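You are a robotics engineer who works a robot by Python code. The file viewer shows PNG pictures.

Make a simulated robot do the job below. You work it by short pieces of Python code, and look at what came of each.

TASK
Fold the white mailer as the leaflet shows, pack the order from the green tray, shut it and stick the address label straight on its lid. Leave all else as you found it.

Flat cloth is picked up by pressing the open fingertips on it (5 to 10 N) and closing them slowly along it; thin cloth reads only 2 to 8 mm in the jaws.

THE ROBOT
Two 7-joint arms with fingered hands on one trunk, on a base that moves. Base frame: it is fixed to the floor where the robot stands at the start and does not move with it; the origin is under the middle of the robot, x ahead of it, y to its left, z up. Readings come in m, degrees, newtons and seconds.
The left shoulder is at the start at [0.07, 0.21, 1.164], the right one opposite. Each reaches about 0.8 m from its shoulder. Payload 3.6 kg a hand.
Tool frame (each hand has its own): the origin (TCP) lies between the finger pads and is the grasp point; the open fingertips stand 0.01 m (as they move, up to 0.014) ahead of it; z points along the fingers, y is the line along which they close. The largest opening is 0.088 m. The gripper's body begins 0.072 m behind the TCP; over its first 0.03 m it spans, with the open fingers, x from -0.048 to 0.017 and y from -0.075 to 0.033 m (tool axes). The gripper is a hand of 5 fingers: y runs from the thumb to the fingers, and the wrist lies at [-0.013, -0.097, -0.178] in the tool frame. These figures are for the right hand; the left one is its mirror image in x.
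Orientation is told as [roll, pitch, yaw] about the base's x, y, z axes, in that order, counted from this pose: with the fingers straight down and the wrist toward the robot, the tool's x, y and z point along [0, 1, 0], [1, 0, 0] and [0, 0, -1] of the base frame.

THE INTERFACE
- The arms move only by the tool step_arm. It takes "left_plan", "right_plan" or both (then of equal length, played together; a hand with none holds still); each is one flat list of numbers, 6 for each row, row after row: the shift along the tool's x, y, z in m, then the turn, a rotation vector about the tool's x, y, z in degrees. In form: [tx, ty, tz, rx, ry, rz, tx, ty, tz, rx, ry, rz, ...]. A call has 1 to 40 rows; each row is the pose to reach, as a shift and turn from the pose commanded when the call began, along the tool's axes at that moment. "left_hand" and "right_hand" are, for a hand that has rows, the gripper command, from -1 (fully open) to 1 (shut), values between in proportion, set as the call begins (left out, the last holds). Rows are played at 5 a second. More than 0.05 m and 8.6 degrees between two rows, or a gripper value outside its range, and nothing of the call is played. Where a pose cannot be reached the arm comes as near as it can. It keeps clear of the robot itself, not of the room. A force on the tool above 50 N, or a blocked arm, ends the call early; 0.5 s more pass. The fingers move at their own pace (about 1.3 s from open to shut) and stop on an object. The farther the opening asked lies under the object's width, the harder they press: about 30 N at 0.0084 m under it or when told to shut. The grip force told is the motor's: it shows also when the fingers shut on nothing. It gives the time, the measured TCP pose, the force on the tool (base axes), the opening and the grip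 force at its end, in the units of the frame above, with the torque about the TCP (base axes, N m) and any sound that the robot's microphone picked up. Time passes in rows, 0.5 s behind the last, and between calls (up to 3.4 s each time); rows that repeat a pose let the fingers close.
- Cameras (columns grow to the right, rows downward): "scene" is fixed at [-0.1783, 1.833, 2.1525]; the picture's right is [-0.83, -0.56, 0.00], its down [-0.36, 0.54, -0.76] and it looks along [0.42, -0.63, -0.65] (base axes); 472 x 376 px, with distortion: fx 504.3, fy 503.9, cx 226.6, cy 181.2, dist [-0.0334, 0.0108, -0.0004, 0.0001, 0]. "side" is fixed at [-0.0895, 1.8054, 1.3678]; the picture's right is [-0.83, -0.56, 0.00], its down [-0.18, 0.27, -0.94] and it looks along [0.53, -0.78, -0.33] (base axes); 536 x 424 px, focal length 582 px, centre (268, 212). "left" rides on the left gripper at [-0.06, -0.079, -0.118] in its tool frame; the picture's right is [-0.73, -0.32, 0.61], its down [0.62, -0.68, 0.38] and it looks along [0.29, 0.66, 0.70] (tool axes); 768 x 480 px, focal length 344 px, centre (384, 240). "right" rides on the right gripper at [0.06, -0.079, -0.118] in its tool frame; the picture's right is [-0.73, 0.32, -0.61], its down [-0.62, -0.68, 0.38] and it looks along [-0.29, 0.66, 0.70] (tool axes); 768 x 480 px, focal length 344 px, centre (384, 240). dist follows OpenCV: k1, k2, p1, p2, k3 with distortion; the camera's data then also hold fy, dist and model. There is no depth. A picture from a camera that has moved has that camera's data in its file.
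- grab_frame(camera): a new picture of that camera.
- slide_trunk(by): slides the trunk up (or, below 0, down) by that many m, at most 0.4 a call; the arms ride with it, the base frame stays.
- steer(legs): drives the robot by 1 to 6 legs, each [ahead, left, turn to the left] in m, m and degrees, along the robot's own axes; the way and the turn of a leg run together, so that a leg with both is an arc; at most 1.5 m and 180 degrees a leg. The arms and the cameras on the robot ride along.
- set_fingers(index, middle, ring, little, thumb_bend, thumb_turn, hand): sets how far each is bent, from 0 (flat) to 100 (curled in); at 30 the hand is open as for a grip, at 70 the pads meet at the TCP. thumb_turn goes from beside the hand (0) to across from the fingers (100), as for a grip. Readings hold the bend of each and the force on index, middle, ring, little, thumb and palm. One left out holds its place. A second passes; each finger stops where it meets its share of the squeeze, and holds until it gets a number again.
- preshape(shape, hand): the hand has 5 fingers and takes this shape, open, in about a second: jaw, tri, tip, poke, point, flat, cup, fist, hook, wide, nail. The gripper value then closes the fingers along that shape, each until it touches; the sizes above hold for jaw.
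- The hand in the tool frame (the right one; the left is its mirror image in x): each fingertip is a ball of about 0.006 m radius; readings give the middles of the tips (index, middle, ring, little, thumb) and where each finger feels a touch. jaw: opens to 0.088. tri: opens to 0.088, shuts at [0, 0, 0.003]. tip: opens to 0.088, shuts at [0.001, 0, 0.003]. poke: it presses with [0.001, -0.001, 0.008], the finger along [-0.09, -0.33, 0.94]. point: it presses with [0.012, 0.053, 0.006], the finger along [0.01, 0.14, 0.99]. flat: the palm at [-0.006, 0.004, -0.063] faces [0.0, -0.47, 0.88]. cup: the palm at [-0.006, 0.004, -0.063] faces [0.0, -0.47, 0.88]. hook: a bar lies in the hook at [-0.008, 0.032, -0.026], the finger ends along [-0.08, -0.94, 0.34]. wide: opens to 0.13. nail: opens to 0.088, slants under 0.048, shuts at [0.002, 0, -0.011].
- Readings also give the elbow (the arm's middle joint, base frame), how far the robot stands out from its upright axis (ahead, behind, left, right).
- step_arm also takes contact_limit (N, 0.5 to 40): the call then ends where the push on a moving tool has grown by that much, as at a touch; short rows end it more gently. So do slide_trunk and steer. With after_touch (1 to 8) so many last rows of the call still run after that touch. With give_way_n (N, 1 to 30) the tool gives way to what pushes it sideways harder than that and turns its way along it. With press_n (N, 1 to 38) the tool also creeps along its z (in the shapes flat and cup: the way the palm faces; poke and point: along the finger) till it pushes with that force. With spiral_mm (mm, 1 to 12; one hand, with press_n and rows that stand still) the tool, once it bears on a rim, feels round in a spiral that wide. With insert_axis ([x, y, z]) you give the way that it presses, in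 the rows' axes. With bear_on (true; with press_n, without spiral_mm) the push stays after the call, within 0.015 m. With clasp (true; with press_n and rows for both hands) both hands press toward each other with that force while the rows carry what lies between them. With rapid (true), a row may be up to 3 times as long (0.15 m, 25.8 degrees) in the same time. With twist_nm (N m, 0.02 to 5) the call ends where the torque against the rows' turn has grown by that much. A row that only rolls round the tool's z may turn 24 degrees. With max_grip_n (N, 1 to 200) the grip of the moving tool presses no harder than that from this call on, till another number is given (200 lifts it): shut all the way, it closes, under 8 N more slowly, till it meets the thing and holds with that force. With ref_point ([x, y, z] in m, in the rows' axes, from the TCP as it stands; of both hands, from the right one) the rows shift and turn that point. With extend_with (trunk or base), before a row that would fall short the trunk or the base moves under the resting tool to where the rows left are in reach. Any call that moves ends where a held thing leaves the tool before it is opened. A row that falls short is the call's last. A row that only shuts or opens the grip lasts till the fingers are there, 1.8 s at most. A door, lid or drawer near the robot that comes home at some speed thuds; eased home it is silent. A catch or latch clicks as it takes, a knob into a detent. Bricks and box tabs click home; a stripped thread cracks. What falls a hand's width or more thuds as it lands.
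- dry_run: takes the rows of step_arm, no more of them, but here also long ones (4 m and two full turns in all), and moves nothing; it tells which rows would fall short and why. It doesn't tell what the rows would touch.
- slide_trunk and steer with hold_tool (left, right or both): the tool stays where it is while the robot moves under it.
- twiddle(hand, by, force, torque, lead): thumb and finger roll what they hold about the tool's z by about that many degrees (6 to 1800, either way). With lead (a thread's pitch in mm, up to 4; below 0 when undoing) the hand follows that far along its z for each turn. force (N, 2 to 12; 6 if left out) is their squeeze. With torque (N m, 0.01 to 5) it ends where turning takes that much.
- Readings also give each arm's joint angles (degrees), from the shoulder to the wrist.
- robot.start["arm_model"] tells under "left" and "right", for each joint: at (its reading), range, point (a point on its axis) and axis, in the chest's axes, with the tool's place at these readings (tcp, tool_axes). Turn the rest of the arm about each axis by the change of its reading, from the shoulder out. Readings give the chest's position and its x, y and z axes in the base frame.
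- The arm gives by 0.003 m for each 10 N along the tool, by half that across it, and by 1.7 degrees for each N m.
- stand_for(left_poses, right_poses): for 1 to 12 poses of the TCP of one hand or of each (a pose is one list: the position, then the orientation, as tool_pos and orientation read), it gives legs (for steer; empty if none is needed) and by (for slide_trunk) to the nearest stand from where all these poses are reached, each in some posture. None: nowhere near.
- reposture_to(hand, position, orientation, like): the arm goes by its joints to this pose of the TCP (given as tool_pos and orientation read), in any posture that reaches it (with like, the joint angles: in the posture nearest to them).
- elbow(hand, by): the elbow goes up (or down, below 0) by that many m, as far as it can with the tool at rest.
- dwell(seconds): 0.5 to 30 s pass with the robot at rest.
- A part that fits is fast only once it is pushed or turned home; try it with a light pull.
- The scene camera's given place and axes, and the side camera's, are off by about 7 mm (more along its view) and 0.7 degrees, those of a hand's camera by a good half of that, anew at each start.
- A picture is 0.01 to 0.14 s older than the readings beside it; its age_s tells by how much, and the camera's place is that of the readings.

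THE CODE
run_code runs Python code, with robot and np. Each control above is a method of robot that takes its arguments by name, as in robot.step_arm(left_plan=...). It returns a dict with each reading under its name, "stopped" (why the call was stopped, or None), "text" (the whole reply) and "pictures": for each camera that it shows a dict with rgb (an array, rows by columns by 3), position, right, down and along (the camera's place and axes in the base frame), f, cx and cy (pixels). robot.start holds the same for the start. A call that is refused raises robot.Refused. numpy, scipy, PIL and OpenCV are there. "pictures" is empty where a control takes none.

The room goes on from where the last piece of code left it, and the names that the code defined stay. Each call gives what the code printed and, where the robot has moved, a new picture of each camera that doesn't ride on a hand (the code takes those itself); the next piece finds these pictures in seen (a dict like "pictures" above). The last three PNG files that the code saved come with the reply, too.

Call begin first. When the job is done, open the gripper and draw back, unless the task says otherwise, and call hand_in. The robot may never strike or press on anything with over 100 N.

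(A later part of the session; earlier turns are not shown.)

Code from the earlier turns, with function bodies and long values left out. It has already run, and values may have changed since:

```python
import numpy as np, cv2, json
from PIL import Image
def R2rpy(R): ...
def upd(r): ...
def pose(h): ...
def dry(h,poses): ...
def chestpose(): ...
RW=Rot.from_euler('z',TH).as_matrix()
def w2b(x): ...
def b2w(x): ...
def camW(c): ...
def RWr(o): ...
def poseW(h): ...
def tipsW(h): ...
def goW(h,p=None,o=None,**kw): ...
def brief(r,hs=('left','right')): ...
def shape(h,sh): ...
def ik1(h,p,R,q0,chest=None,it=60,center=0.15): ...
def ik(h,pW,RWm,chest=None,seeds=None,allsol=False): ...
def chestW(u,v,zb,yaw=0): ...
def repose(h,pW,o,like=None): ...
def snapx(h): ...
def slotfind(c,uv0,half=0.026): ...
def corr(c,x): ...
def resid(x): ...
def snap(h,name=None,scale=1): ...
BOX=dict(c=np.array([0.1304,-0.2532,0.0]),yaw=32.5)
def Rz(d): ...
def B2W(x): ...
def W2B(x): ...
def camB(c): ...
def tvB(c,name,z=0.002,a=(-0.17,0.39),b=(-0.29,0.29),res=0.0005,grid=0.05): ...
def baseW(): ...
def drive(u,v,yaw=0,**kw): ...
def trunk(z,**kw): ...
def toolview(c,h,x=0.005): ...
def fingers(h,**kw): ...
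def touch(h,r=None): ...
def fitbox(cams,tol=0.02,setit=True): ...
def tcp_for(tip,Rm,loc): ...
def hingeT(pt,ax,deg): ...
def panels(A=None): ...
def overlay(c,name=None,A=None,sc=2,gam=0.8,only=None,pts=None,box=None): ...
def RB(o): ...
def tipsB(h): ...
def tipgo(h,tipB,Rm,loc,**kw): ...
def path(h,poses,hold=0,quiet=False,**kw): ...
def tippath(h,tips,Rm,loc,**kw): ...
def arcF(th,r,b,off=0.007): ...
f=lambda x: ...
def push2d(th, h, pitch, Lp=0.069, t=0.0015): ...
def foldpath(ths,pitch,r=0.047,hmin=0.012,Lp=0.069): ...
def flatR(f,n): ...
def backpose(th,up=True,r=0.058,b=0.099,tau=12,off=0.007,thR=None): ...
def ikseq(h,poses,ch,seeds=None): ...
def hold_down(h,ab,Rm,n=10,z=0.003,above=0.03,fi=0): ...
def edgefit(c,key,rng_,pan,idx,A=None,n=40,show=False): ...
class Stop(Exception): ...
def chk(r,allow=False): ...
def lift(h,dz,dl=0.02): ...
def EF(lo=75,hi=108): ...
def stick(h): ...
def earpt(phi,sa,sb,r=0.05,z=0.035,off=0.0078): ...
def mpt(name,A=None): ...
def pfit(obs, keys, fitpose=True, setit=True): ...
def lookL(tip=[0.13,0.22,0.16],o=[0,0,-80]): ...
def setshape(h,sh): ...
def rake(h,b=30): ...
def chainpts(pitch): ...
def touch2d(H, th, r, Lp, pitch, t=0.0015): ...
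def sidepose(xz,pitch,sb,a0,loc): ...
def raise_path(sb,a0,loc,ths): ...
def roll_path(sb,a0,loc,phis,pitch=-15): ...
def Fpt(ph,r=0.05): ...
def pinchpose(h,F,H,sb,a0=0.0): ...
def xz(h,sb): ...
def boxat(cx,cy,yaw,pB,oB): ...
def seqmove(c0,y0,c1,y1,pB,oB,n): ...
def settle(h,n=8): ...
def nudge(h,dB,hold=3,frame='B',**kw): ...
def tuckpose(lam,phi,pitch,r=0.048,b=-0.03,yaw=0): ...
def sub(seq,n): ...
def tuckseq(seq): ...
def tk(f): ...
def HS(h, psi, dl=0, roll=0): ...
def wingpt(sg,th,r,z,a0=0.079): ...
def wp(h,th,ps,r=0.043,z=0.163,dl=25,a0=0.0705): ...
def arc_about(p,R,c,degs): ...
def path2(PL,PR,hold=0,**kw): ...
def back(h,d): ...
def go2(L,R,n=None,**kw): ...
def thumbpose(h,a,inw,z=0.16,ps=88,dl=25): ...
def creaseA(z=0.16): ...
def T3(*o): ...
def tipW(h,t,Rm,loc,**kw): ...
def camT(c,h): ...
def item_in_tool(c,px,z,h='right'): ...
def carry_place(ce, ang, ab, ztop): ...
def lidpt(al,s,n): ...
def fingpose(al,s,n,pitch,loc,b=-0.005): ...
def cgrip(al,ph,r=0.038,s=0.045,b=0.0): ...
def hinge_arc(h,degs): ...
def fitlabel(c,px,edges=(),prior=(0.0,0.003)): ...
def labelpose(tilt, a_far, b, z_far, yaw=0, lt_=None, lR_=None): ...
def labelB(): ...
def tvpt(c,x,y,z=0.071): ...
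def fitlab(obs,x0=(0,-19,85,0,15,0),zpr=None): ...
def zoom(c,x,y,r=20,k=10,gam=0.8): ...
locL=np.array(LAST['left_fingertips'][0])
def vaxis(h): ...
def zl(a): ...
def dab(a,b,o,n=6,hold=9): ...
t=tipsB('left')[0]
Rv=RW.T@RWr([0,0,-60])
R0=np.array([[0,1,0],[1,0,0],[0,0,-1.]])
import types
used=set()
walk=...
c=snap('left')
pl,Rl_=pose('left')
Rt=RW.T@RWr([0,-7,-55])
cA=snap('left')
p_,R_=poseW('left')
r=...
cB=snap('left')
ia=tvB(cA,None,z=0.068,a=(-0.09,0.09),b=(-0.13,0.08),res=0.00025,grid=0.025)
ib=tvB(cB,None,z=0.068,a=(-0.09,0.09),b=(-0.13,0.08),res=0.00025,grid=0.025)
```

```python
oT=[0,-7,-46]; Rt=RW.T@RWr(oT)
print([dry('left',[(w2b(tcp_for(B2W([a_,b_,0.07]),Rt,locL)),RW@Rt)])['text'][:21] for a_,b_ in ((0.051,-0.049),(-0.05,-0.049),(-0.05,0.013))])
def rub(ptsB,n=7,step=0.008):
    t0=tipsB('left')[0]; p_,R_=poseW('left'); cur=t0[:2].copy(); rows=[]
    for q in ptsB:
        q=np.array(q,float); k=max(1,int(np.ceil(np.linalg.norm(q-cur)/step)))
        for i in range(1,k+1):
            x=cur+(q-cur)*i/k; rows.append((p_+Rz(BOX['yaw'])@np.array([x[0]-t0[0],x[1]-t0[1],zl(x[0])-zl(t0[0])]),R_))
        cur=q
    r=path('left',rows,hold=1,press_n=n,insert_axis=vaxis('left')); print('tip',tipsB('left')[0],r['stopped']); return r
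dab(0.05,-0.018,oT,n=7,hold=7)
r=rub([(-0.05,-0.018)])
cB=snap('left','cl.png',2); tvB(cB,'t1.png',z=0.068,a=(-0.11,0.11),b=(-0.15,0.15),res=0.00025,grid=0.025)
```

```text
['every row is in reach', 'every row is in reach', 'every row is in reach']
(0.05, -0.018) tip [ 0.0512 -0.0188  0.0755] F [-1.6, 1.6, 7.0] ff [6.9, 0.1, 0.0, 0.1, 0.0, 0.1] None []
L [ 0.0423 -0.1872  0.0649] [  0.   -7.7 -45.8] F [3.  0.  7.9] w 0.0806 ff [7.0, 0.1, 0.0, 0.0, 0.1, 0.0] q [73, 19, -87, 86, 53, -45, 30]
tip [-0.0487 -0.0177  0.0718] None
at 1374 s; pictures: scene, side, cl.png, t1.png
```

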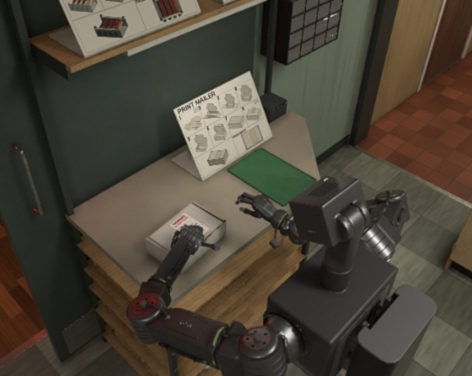

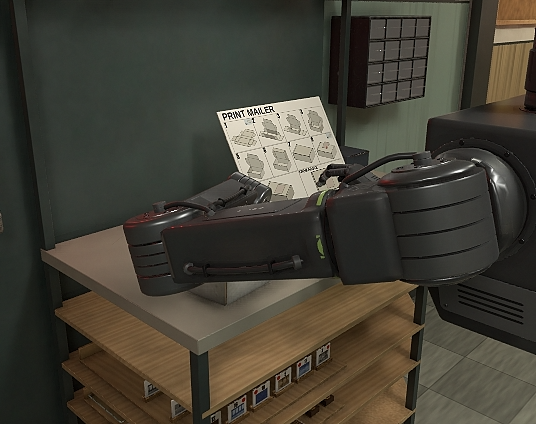

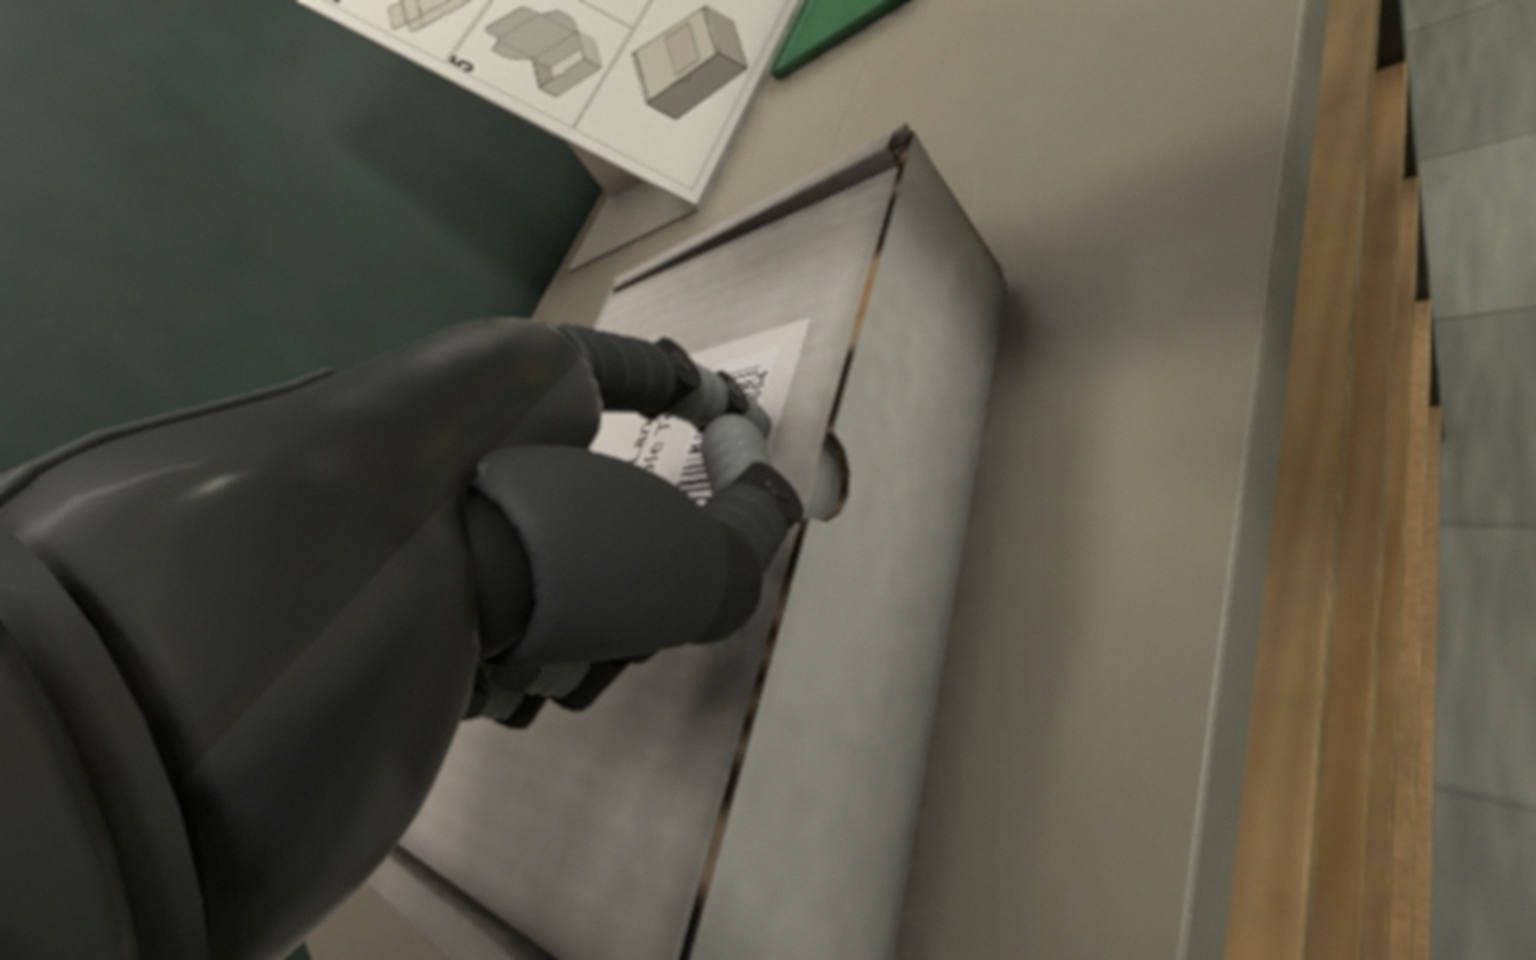

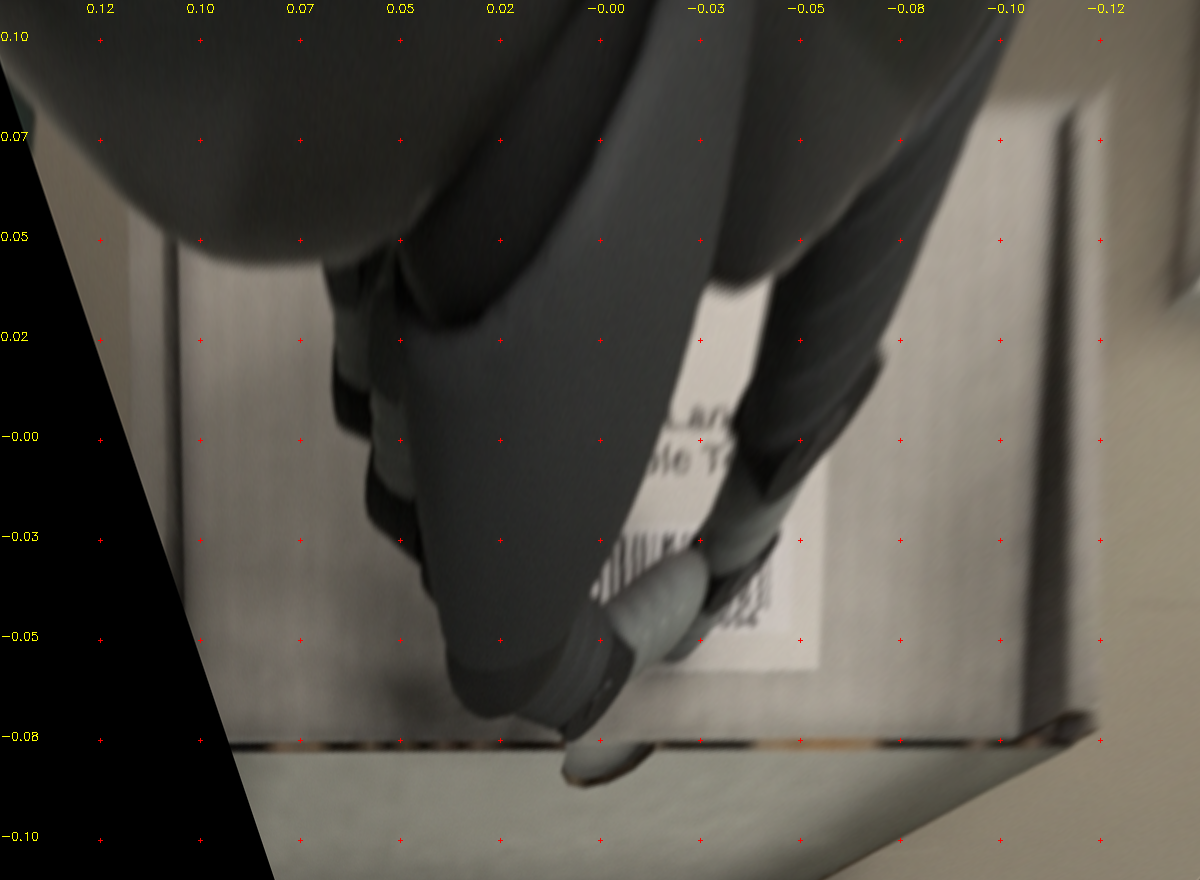

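```python
for b_ in (-0.002,0.014,-0.033,-0.048):
    dab(0.05,b_,oT,n=7,hold=7)
    r=rub([(-0.05,b_)])
    if r['stopped']: break
t0=tipsB('left')[0]; Rc=poseW('left')[1]
Rv=RW.T@RWr([0,0,-60])
r=path('left',[(tcp_for(B2W(t0+[0,0,0.02]),Rc,locL),Rc),(tcp_for(B2W([0.02,0.0,0.14]),Rc,locL),Rc),(tcp_for(B2W([0.07,0.05,0.18]),Rv,locL),Rv)],hold=3)
cl=snap('left','cl.png',2)
tvB(cl,'t1.png',z=0.068,a=(-0.11,0.11),b=(-0.15,0.15),res=0.00025,grid=0.025)
```

```text
(0.05, -0.002) tip [ 0.052  -0.0052  0.0745] F [-0.8, 2.4, 7.3] ff [7.3, 0.0, 0.0, 0.1, 0.0, 0.1] None []
L [ 0.0398 -0.1694  0.066 ] [ -0.1  -7.4 -45.7] F [2.5 1.  7.2] w 0.0001 ff [7.0, 0.0, 0.1, 0.1, 0.0, 0.0] q [71, 22, -84, 89, 53, -47, 28]
tip [-0.0492  0.0001  0.0728] None
(0.05, 0.014) tip [0.0504 0.0121 0.0749] F [-1.3, -0.2, 6.6] ff [7.0, 0.0, 0.0, 0.0, 0.1, 0.0] None []
L [ 0.0401 -0.1537  0.0657] [  0.3  -7.6 -46. ] F [1.5 0.4 6.6] w 0.0001 ff [6.4, 0.1, 0.0, 0.1, 0.1, 0.0] q [68, 24, -81, 90, 53, -48, 25]
tip [-0.048   0.0156  0.0726] None
(0.05, -0.033) tip [ 0.0499 -0.0363  0.0765] F [0.1, 0.1, 6.4] ff [6.5, 0.0, 0.1, 0.0, 0.0, 0.1] None []
L [ 0.0432 -0.1999  0.0664] [ -0.3  -7.8 -45.7] F [2.5 0.9 6.9] w 0.0808 ff [6.5, 0.0, 0.1, 0.0, 0.0, 0.1] q [67, 16, -79, 84, 50, -50, 26]
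tip [-0.0487 -0.0302  0.0742] None
(0.05, -0.048) tip [ 0.0503 -0.0519  0.0745] F [-0.2, 0.5, 6.0] ff [7.0, 0.0, 0.1, 0.0, 0.0, 0.0] None []
L [ 0.0447 -0.2151  0.065 ] [  0.3  -7.5 -45.8] F [1.9 0.8 6.5] w 0.0806 ff [6.3, 0.1, 0.1, 0.0, 0.1, 0.0] q [71, 13, -85, 81, 52, -48, 29]
tip [-0.0497 -0.0467  0.0713] None
L [ 0.168  -0.1043  0.1759] [ -0.4   0.9 -60.1] F [-0.2 -0.7  0. ] w 0.0806 ff [0.1, 0.0, 0.0, 0.0, 0.1, 0.1] q [90, -8, -66, 7, 94, -69, -51]
at 1410 s; pictures: scene, side, cl.png, t1.png
```

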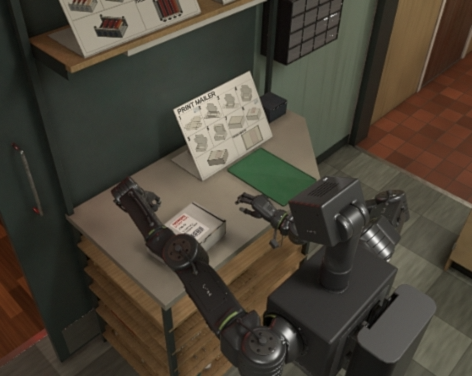

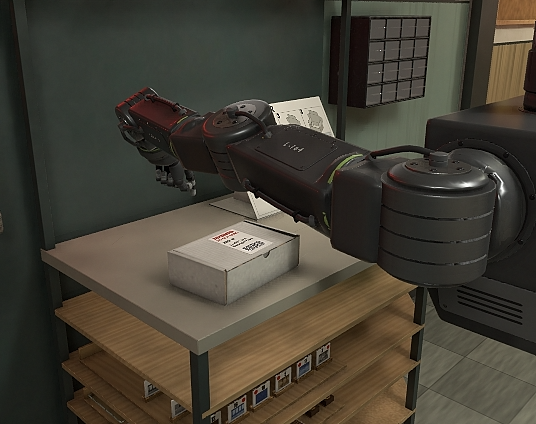

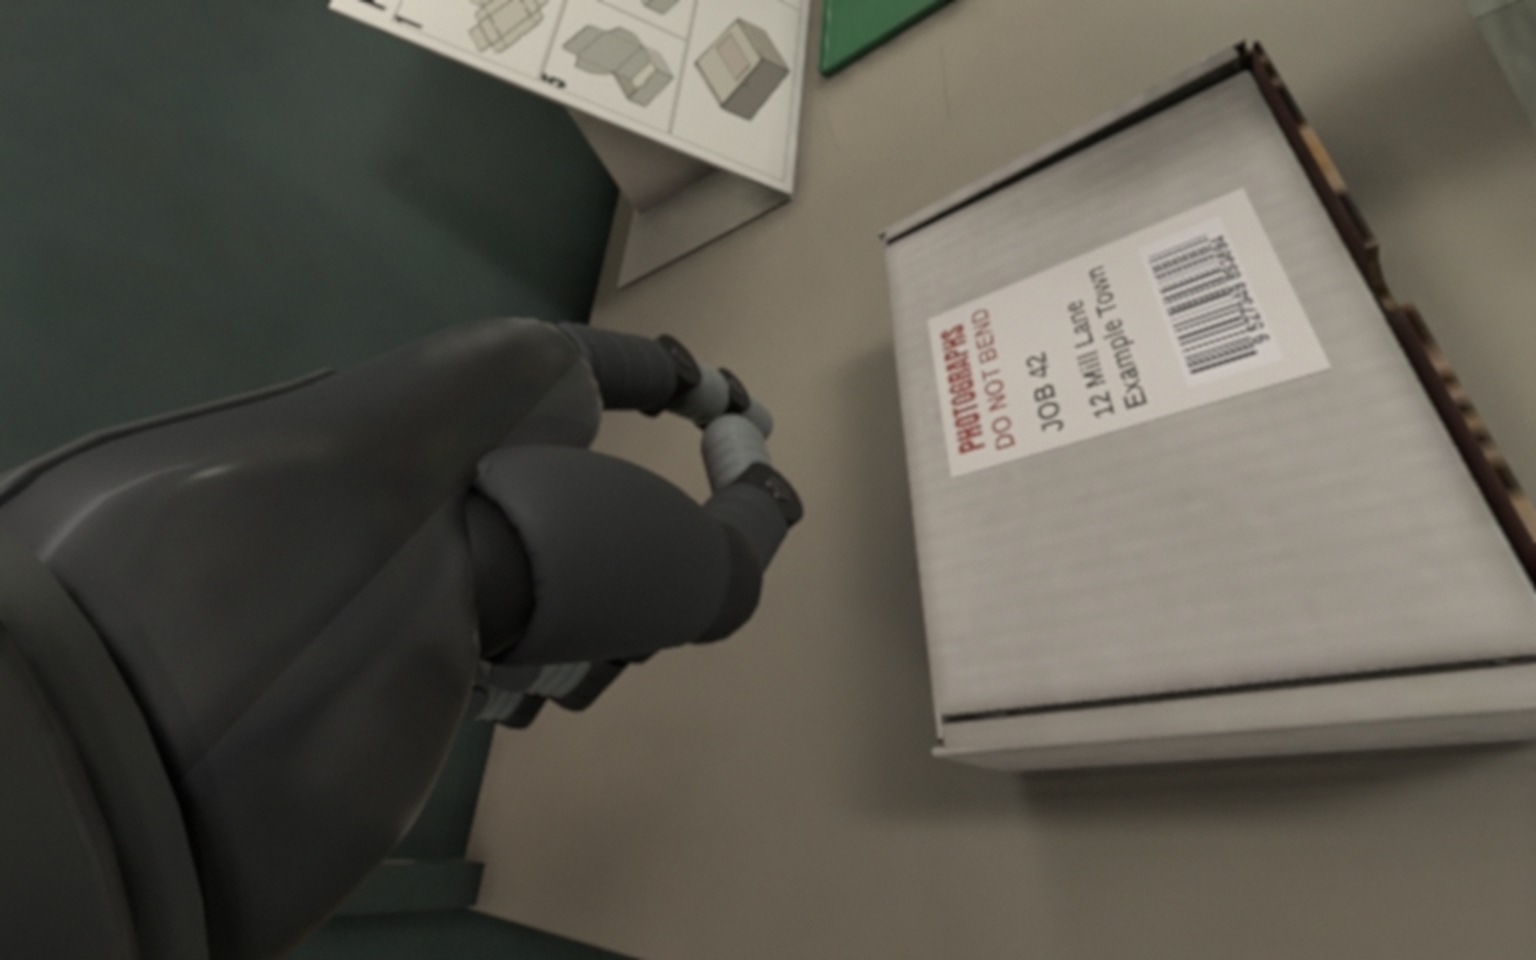

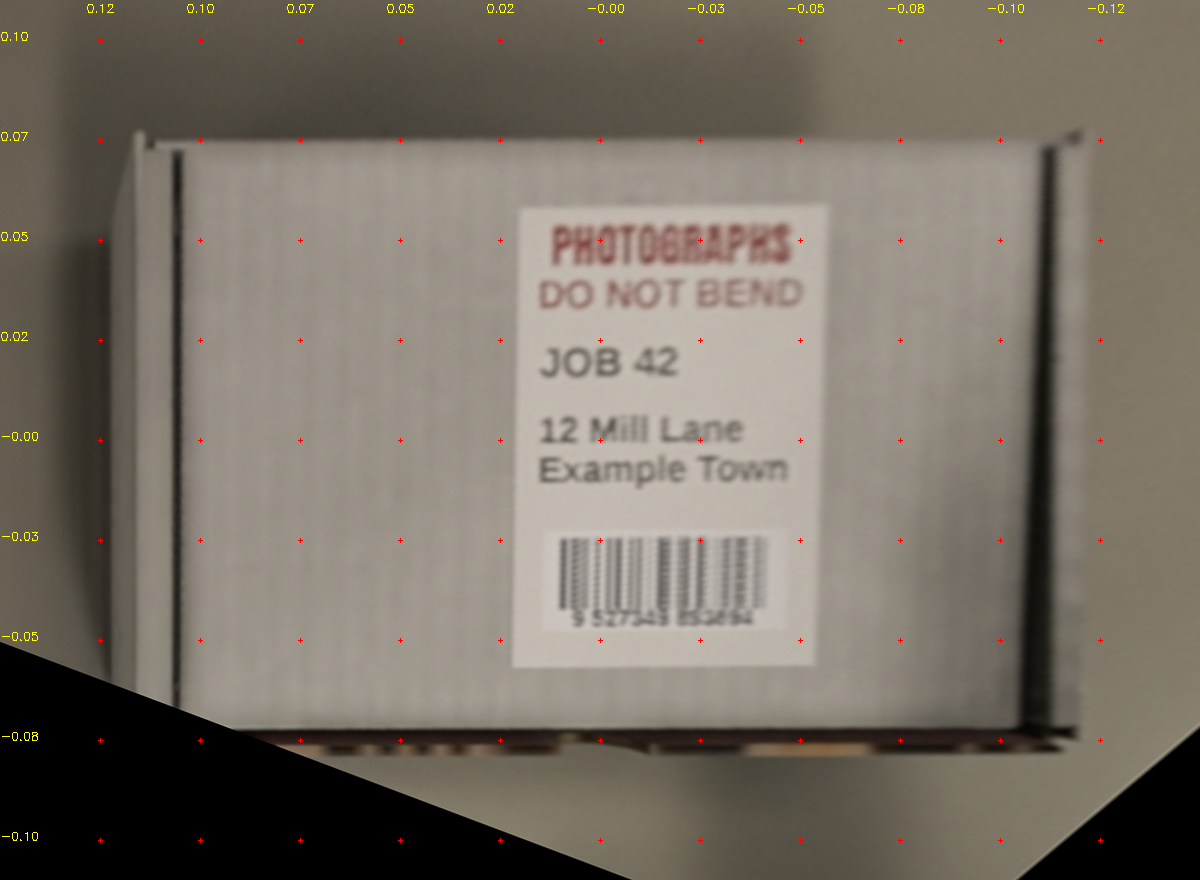

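```python
Lg=(np.array([-0.04,0.0,0.26]),RW.T@RWr([0,-25,-40])); Rg=(np.array([-0.05,-0.40,0.26]),RW.T@RWr([0,-35,10]))
print(dry('left',[(w2b(Lg[0]),RW@Lg[1])])['text'][:100]); print(dry('right',[(w2b(Rg[0]),RW@Rg[1])])['text'][:100])
r=go2(Lg,Rg)
for h in ('left','right'): upd(robot.preshape(shape='jaw',hand=h))
r=upd(robot.step_arm(left_plan=[0.]*6*8,right_plan=[0.]*6*8,left_hand=-1,right_hand=-1,max_grip_n=200)); brief(r)
upd(robot.dwell(seconds=5))
cl=snap('left','cl.png',2); cr=snap('right','cr.png',2)
a0=robot.start['pictures']['scene']['rgb']; a1=robot.grab_frame(camera='scene')['pictures']['scene']['rgb']
Image.fromarray(cv2.resize(np.hstack([a0,a1]),None,fx=1.8,fy=1.8,interpolation=cv2.INTER_CUBIC)).save('cmp.png')
```

```text
every row is in reach
left fingertips at the last pose, as now bent (base frame): [[0.475, 1.125, 1.
every row is in reach
right fingertips at the last pose, as now bent (base frame): [[0.395, 0.779, 1
L [-0.0422  0.0001  0.2618] [  0.  -25.3 -40.4] F [-0.3 -0.1 -0.5] w 0.0806 ff [0.1, 0.0, 0.0, 0.0, 0.0, 0.0] q [72, 64, -61, 130, 63, -48, 32]
R [-0.0513 -0.4001  0.2621] [ -0.1 -35.   10.3] F [-0.9 -0.8 -0.1] w 0.0118 ff [0.0, 0.0, 0.0, 0.0, 0.0, 0.1] q [44, 96, -44, 141, 29, -39, 71]
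L [-0.0425  0.0003  0.262 ] [  0.  -25.3 -40.4] F [-0.6  0.4 -1. ] w 0.0817 ff [0.1, 0.0, 0.0, 0.0, 0.1, 0.0] q [72, 64, -61, 130, 64, -48, 31]
R [-0.0517 -0.4004  0.2625] [ -0.1 -35.   10.2] F [-1.3  0.4  0.6] w 0.0879 ff [0.0, 0.1, 0.0, 0.0, 0.0, 0.0] q [44, 96, -44, 141, 29, -39, 72]
at 1425 s; pictures: scene, side, cl.png, cr.png, cmp.png
```

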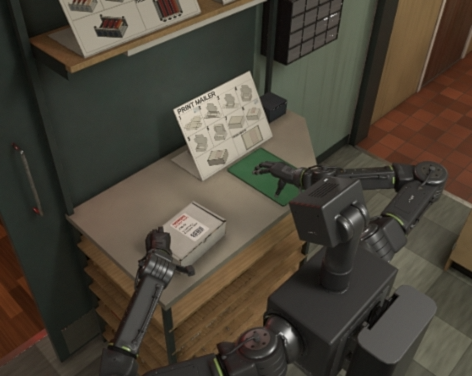

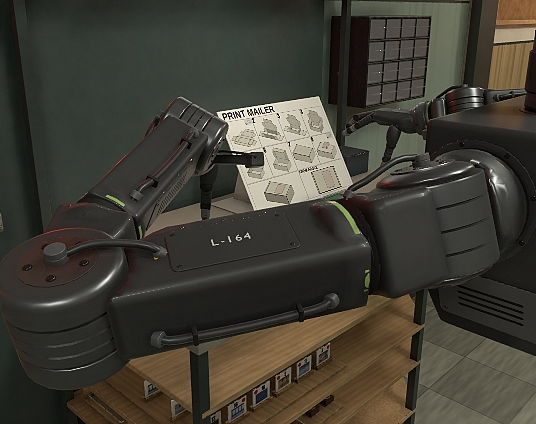

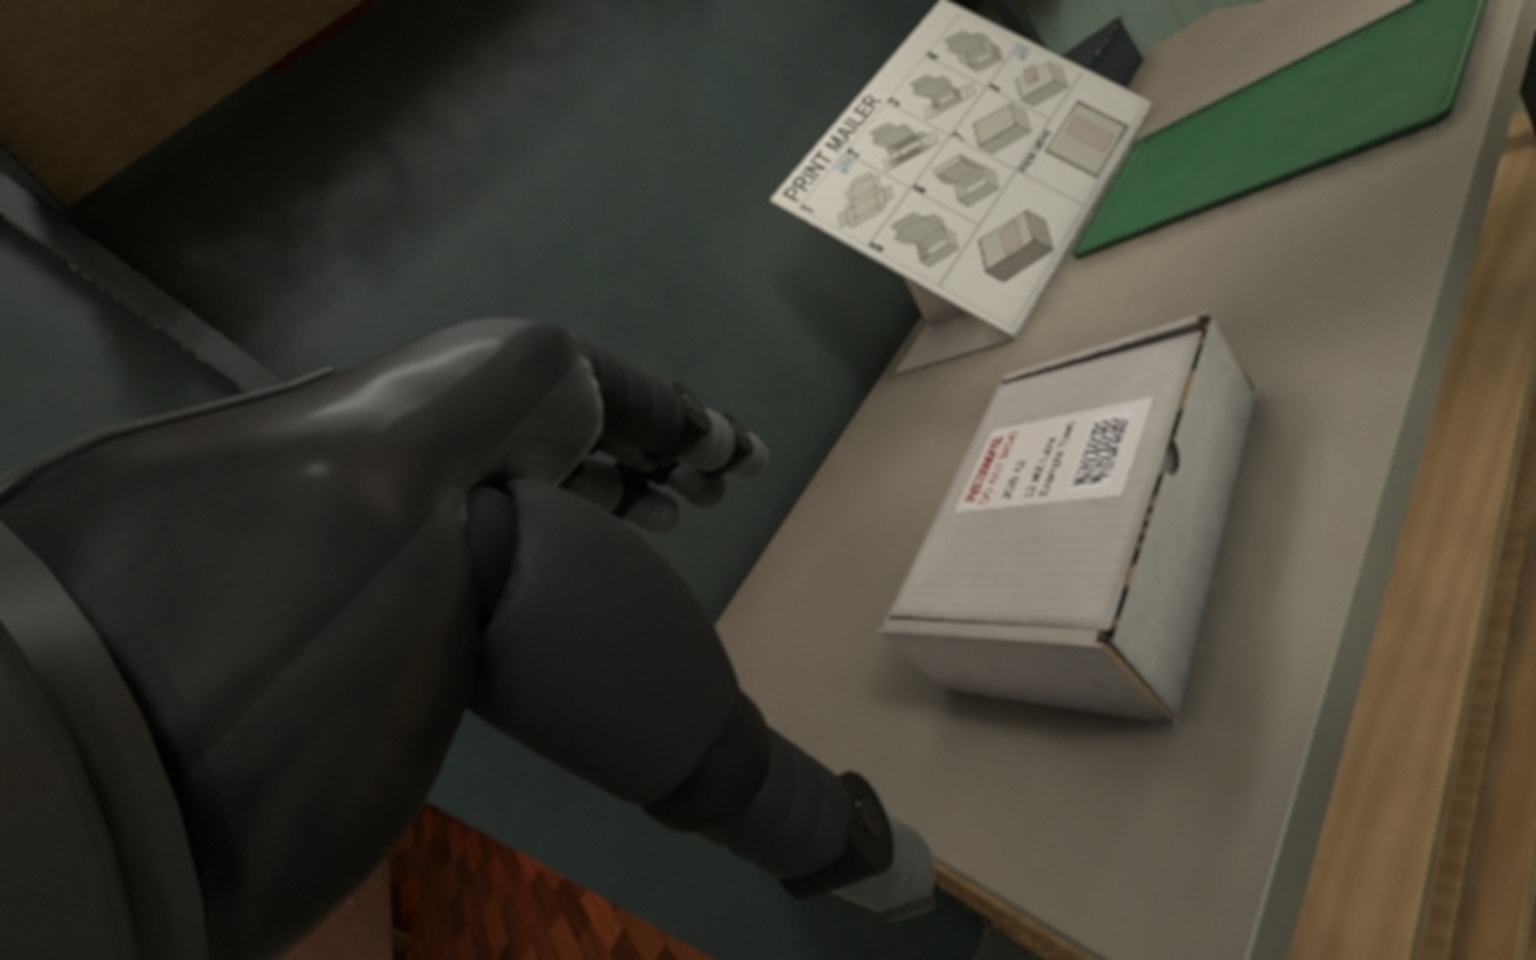

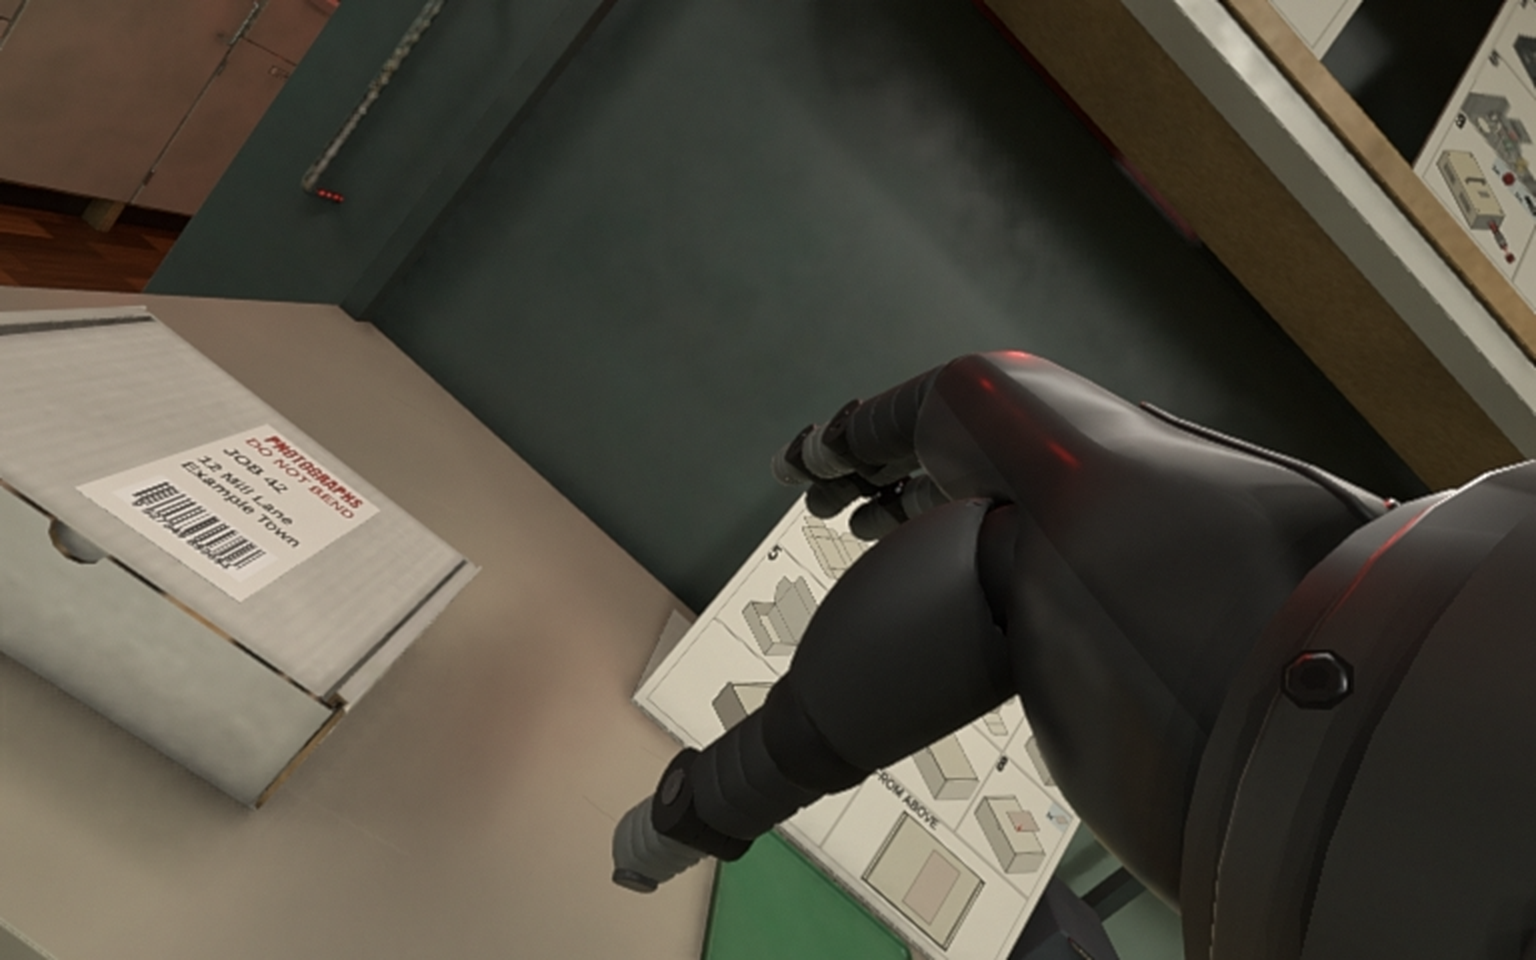

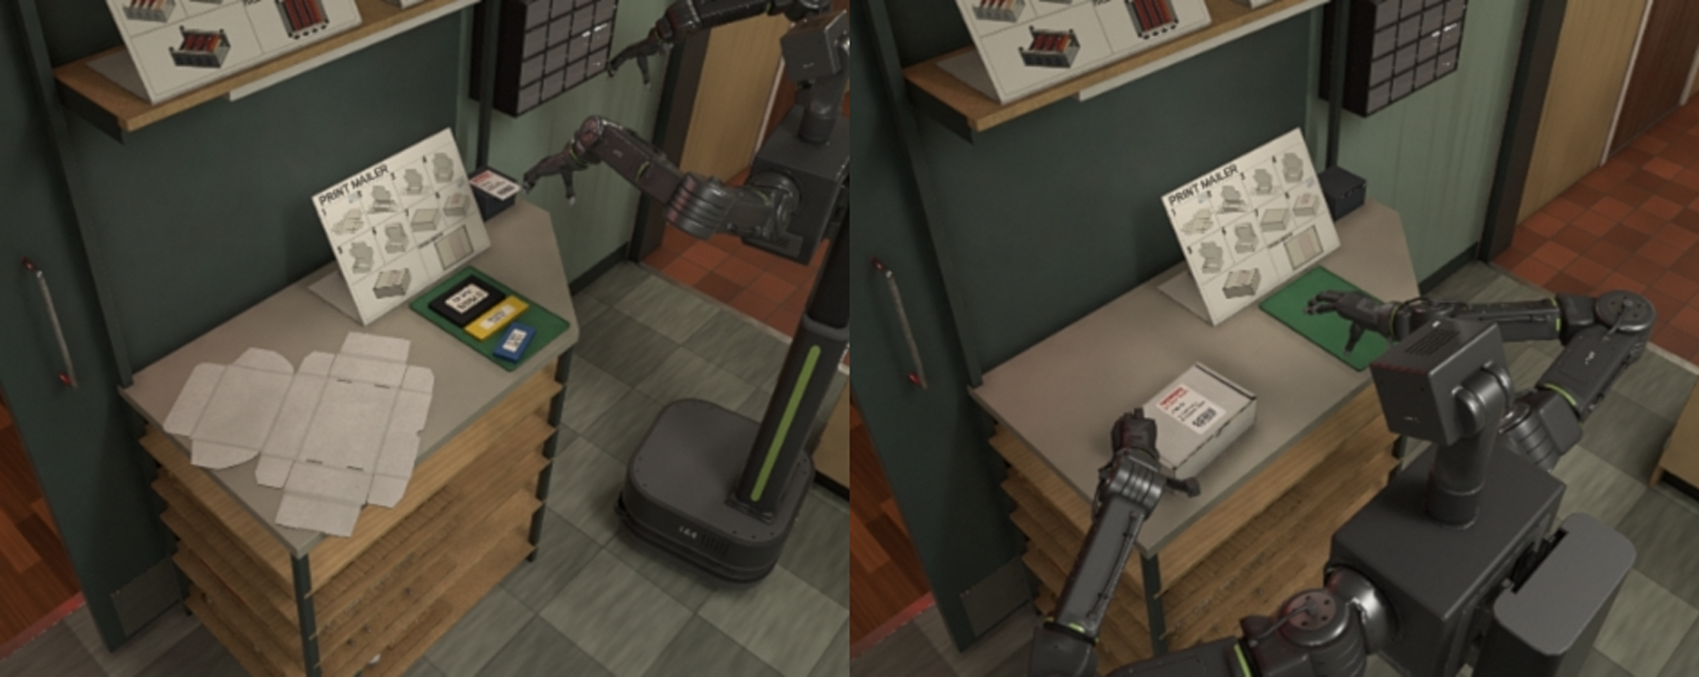

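Request:
hand_in()

```text
Handed in.
```

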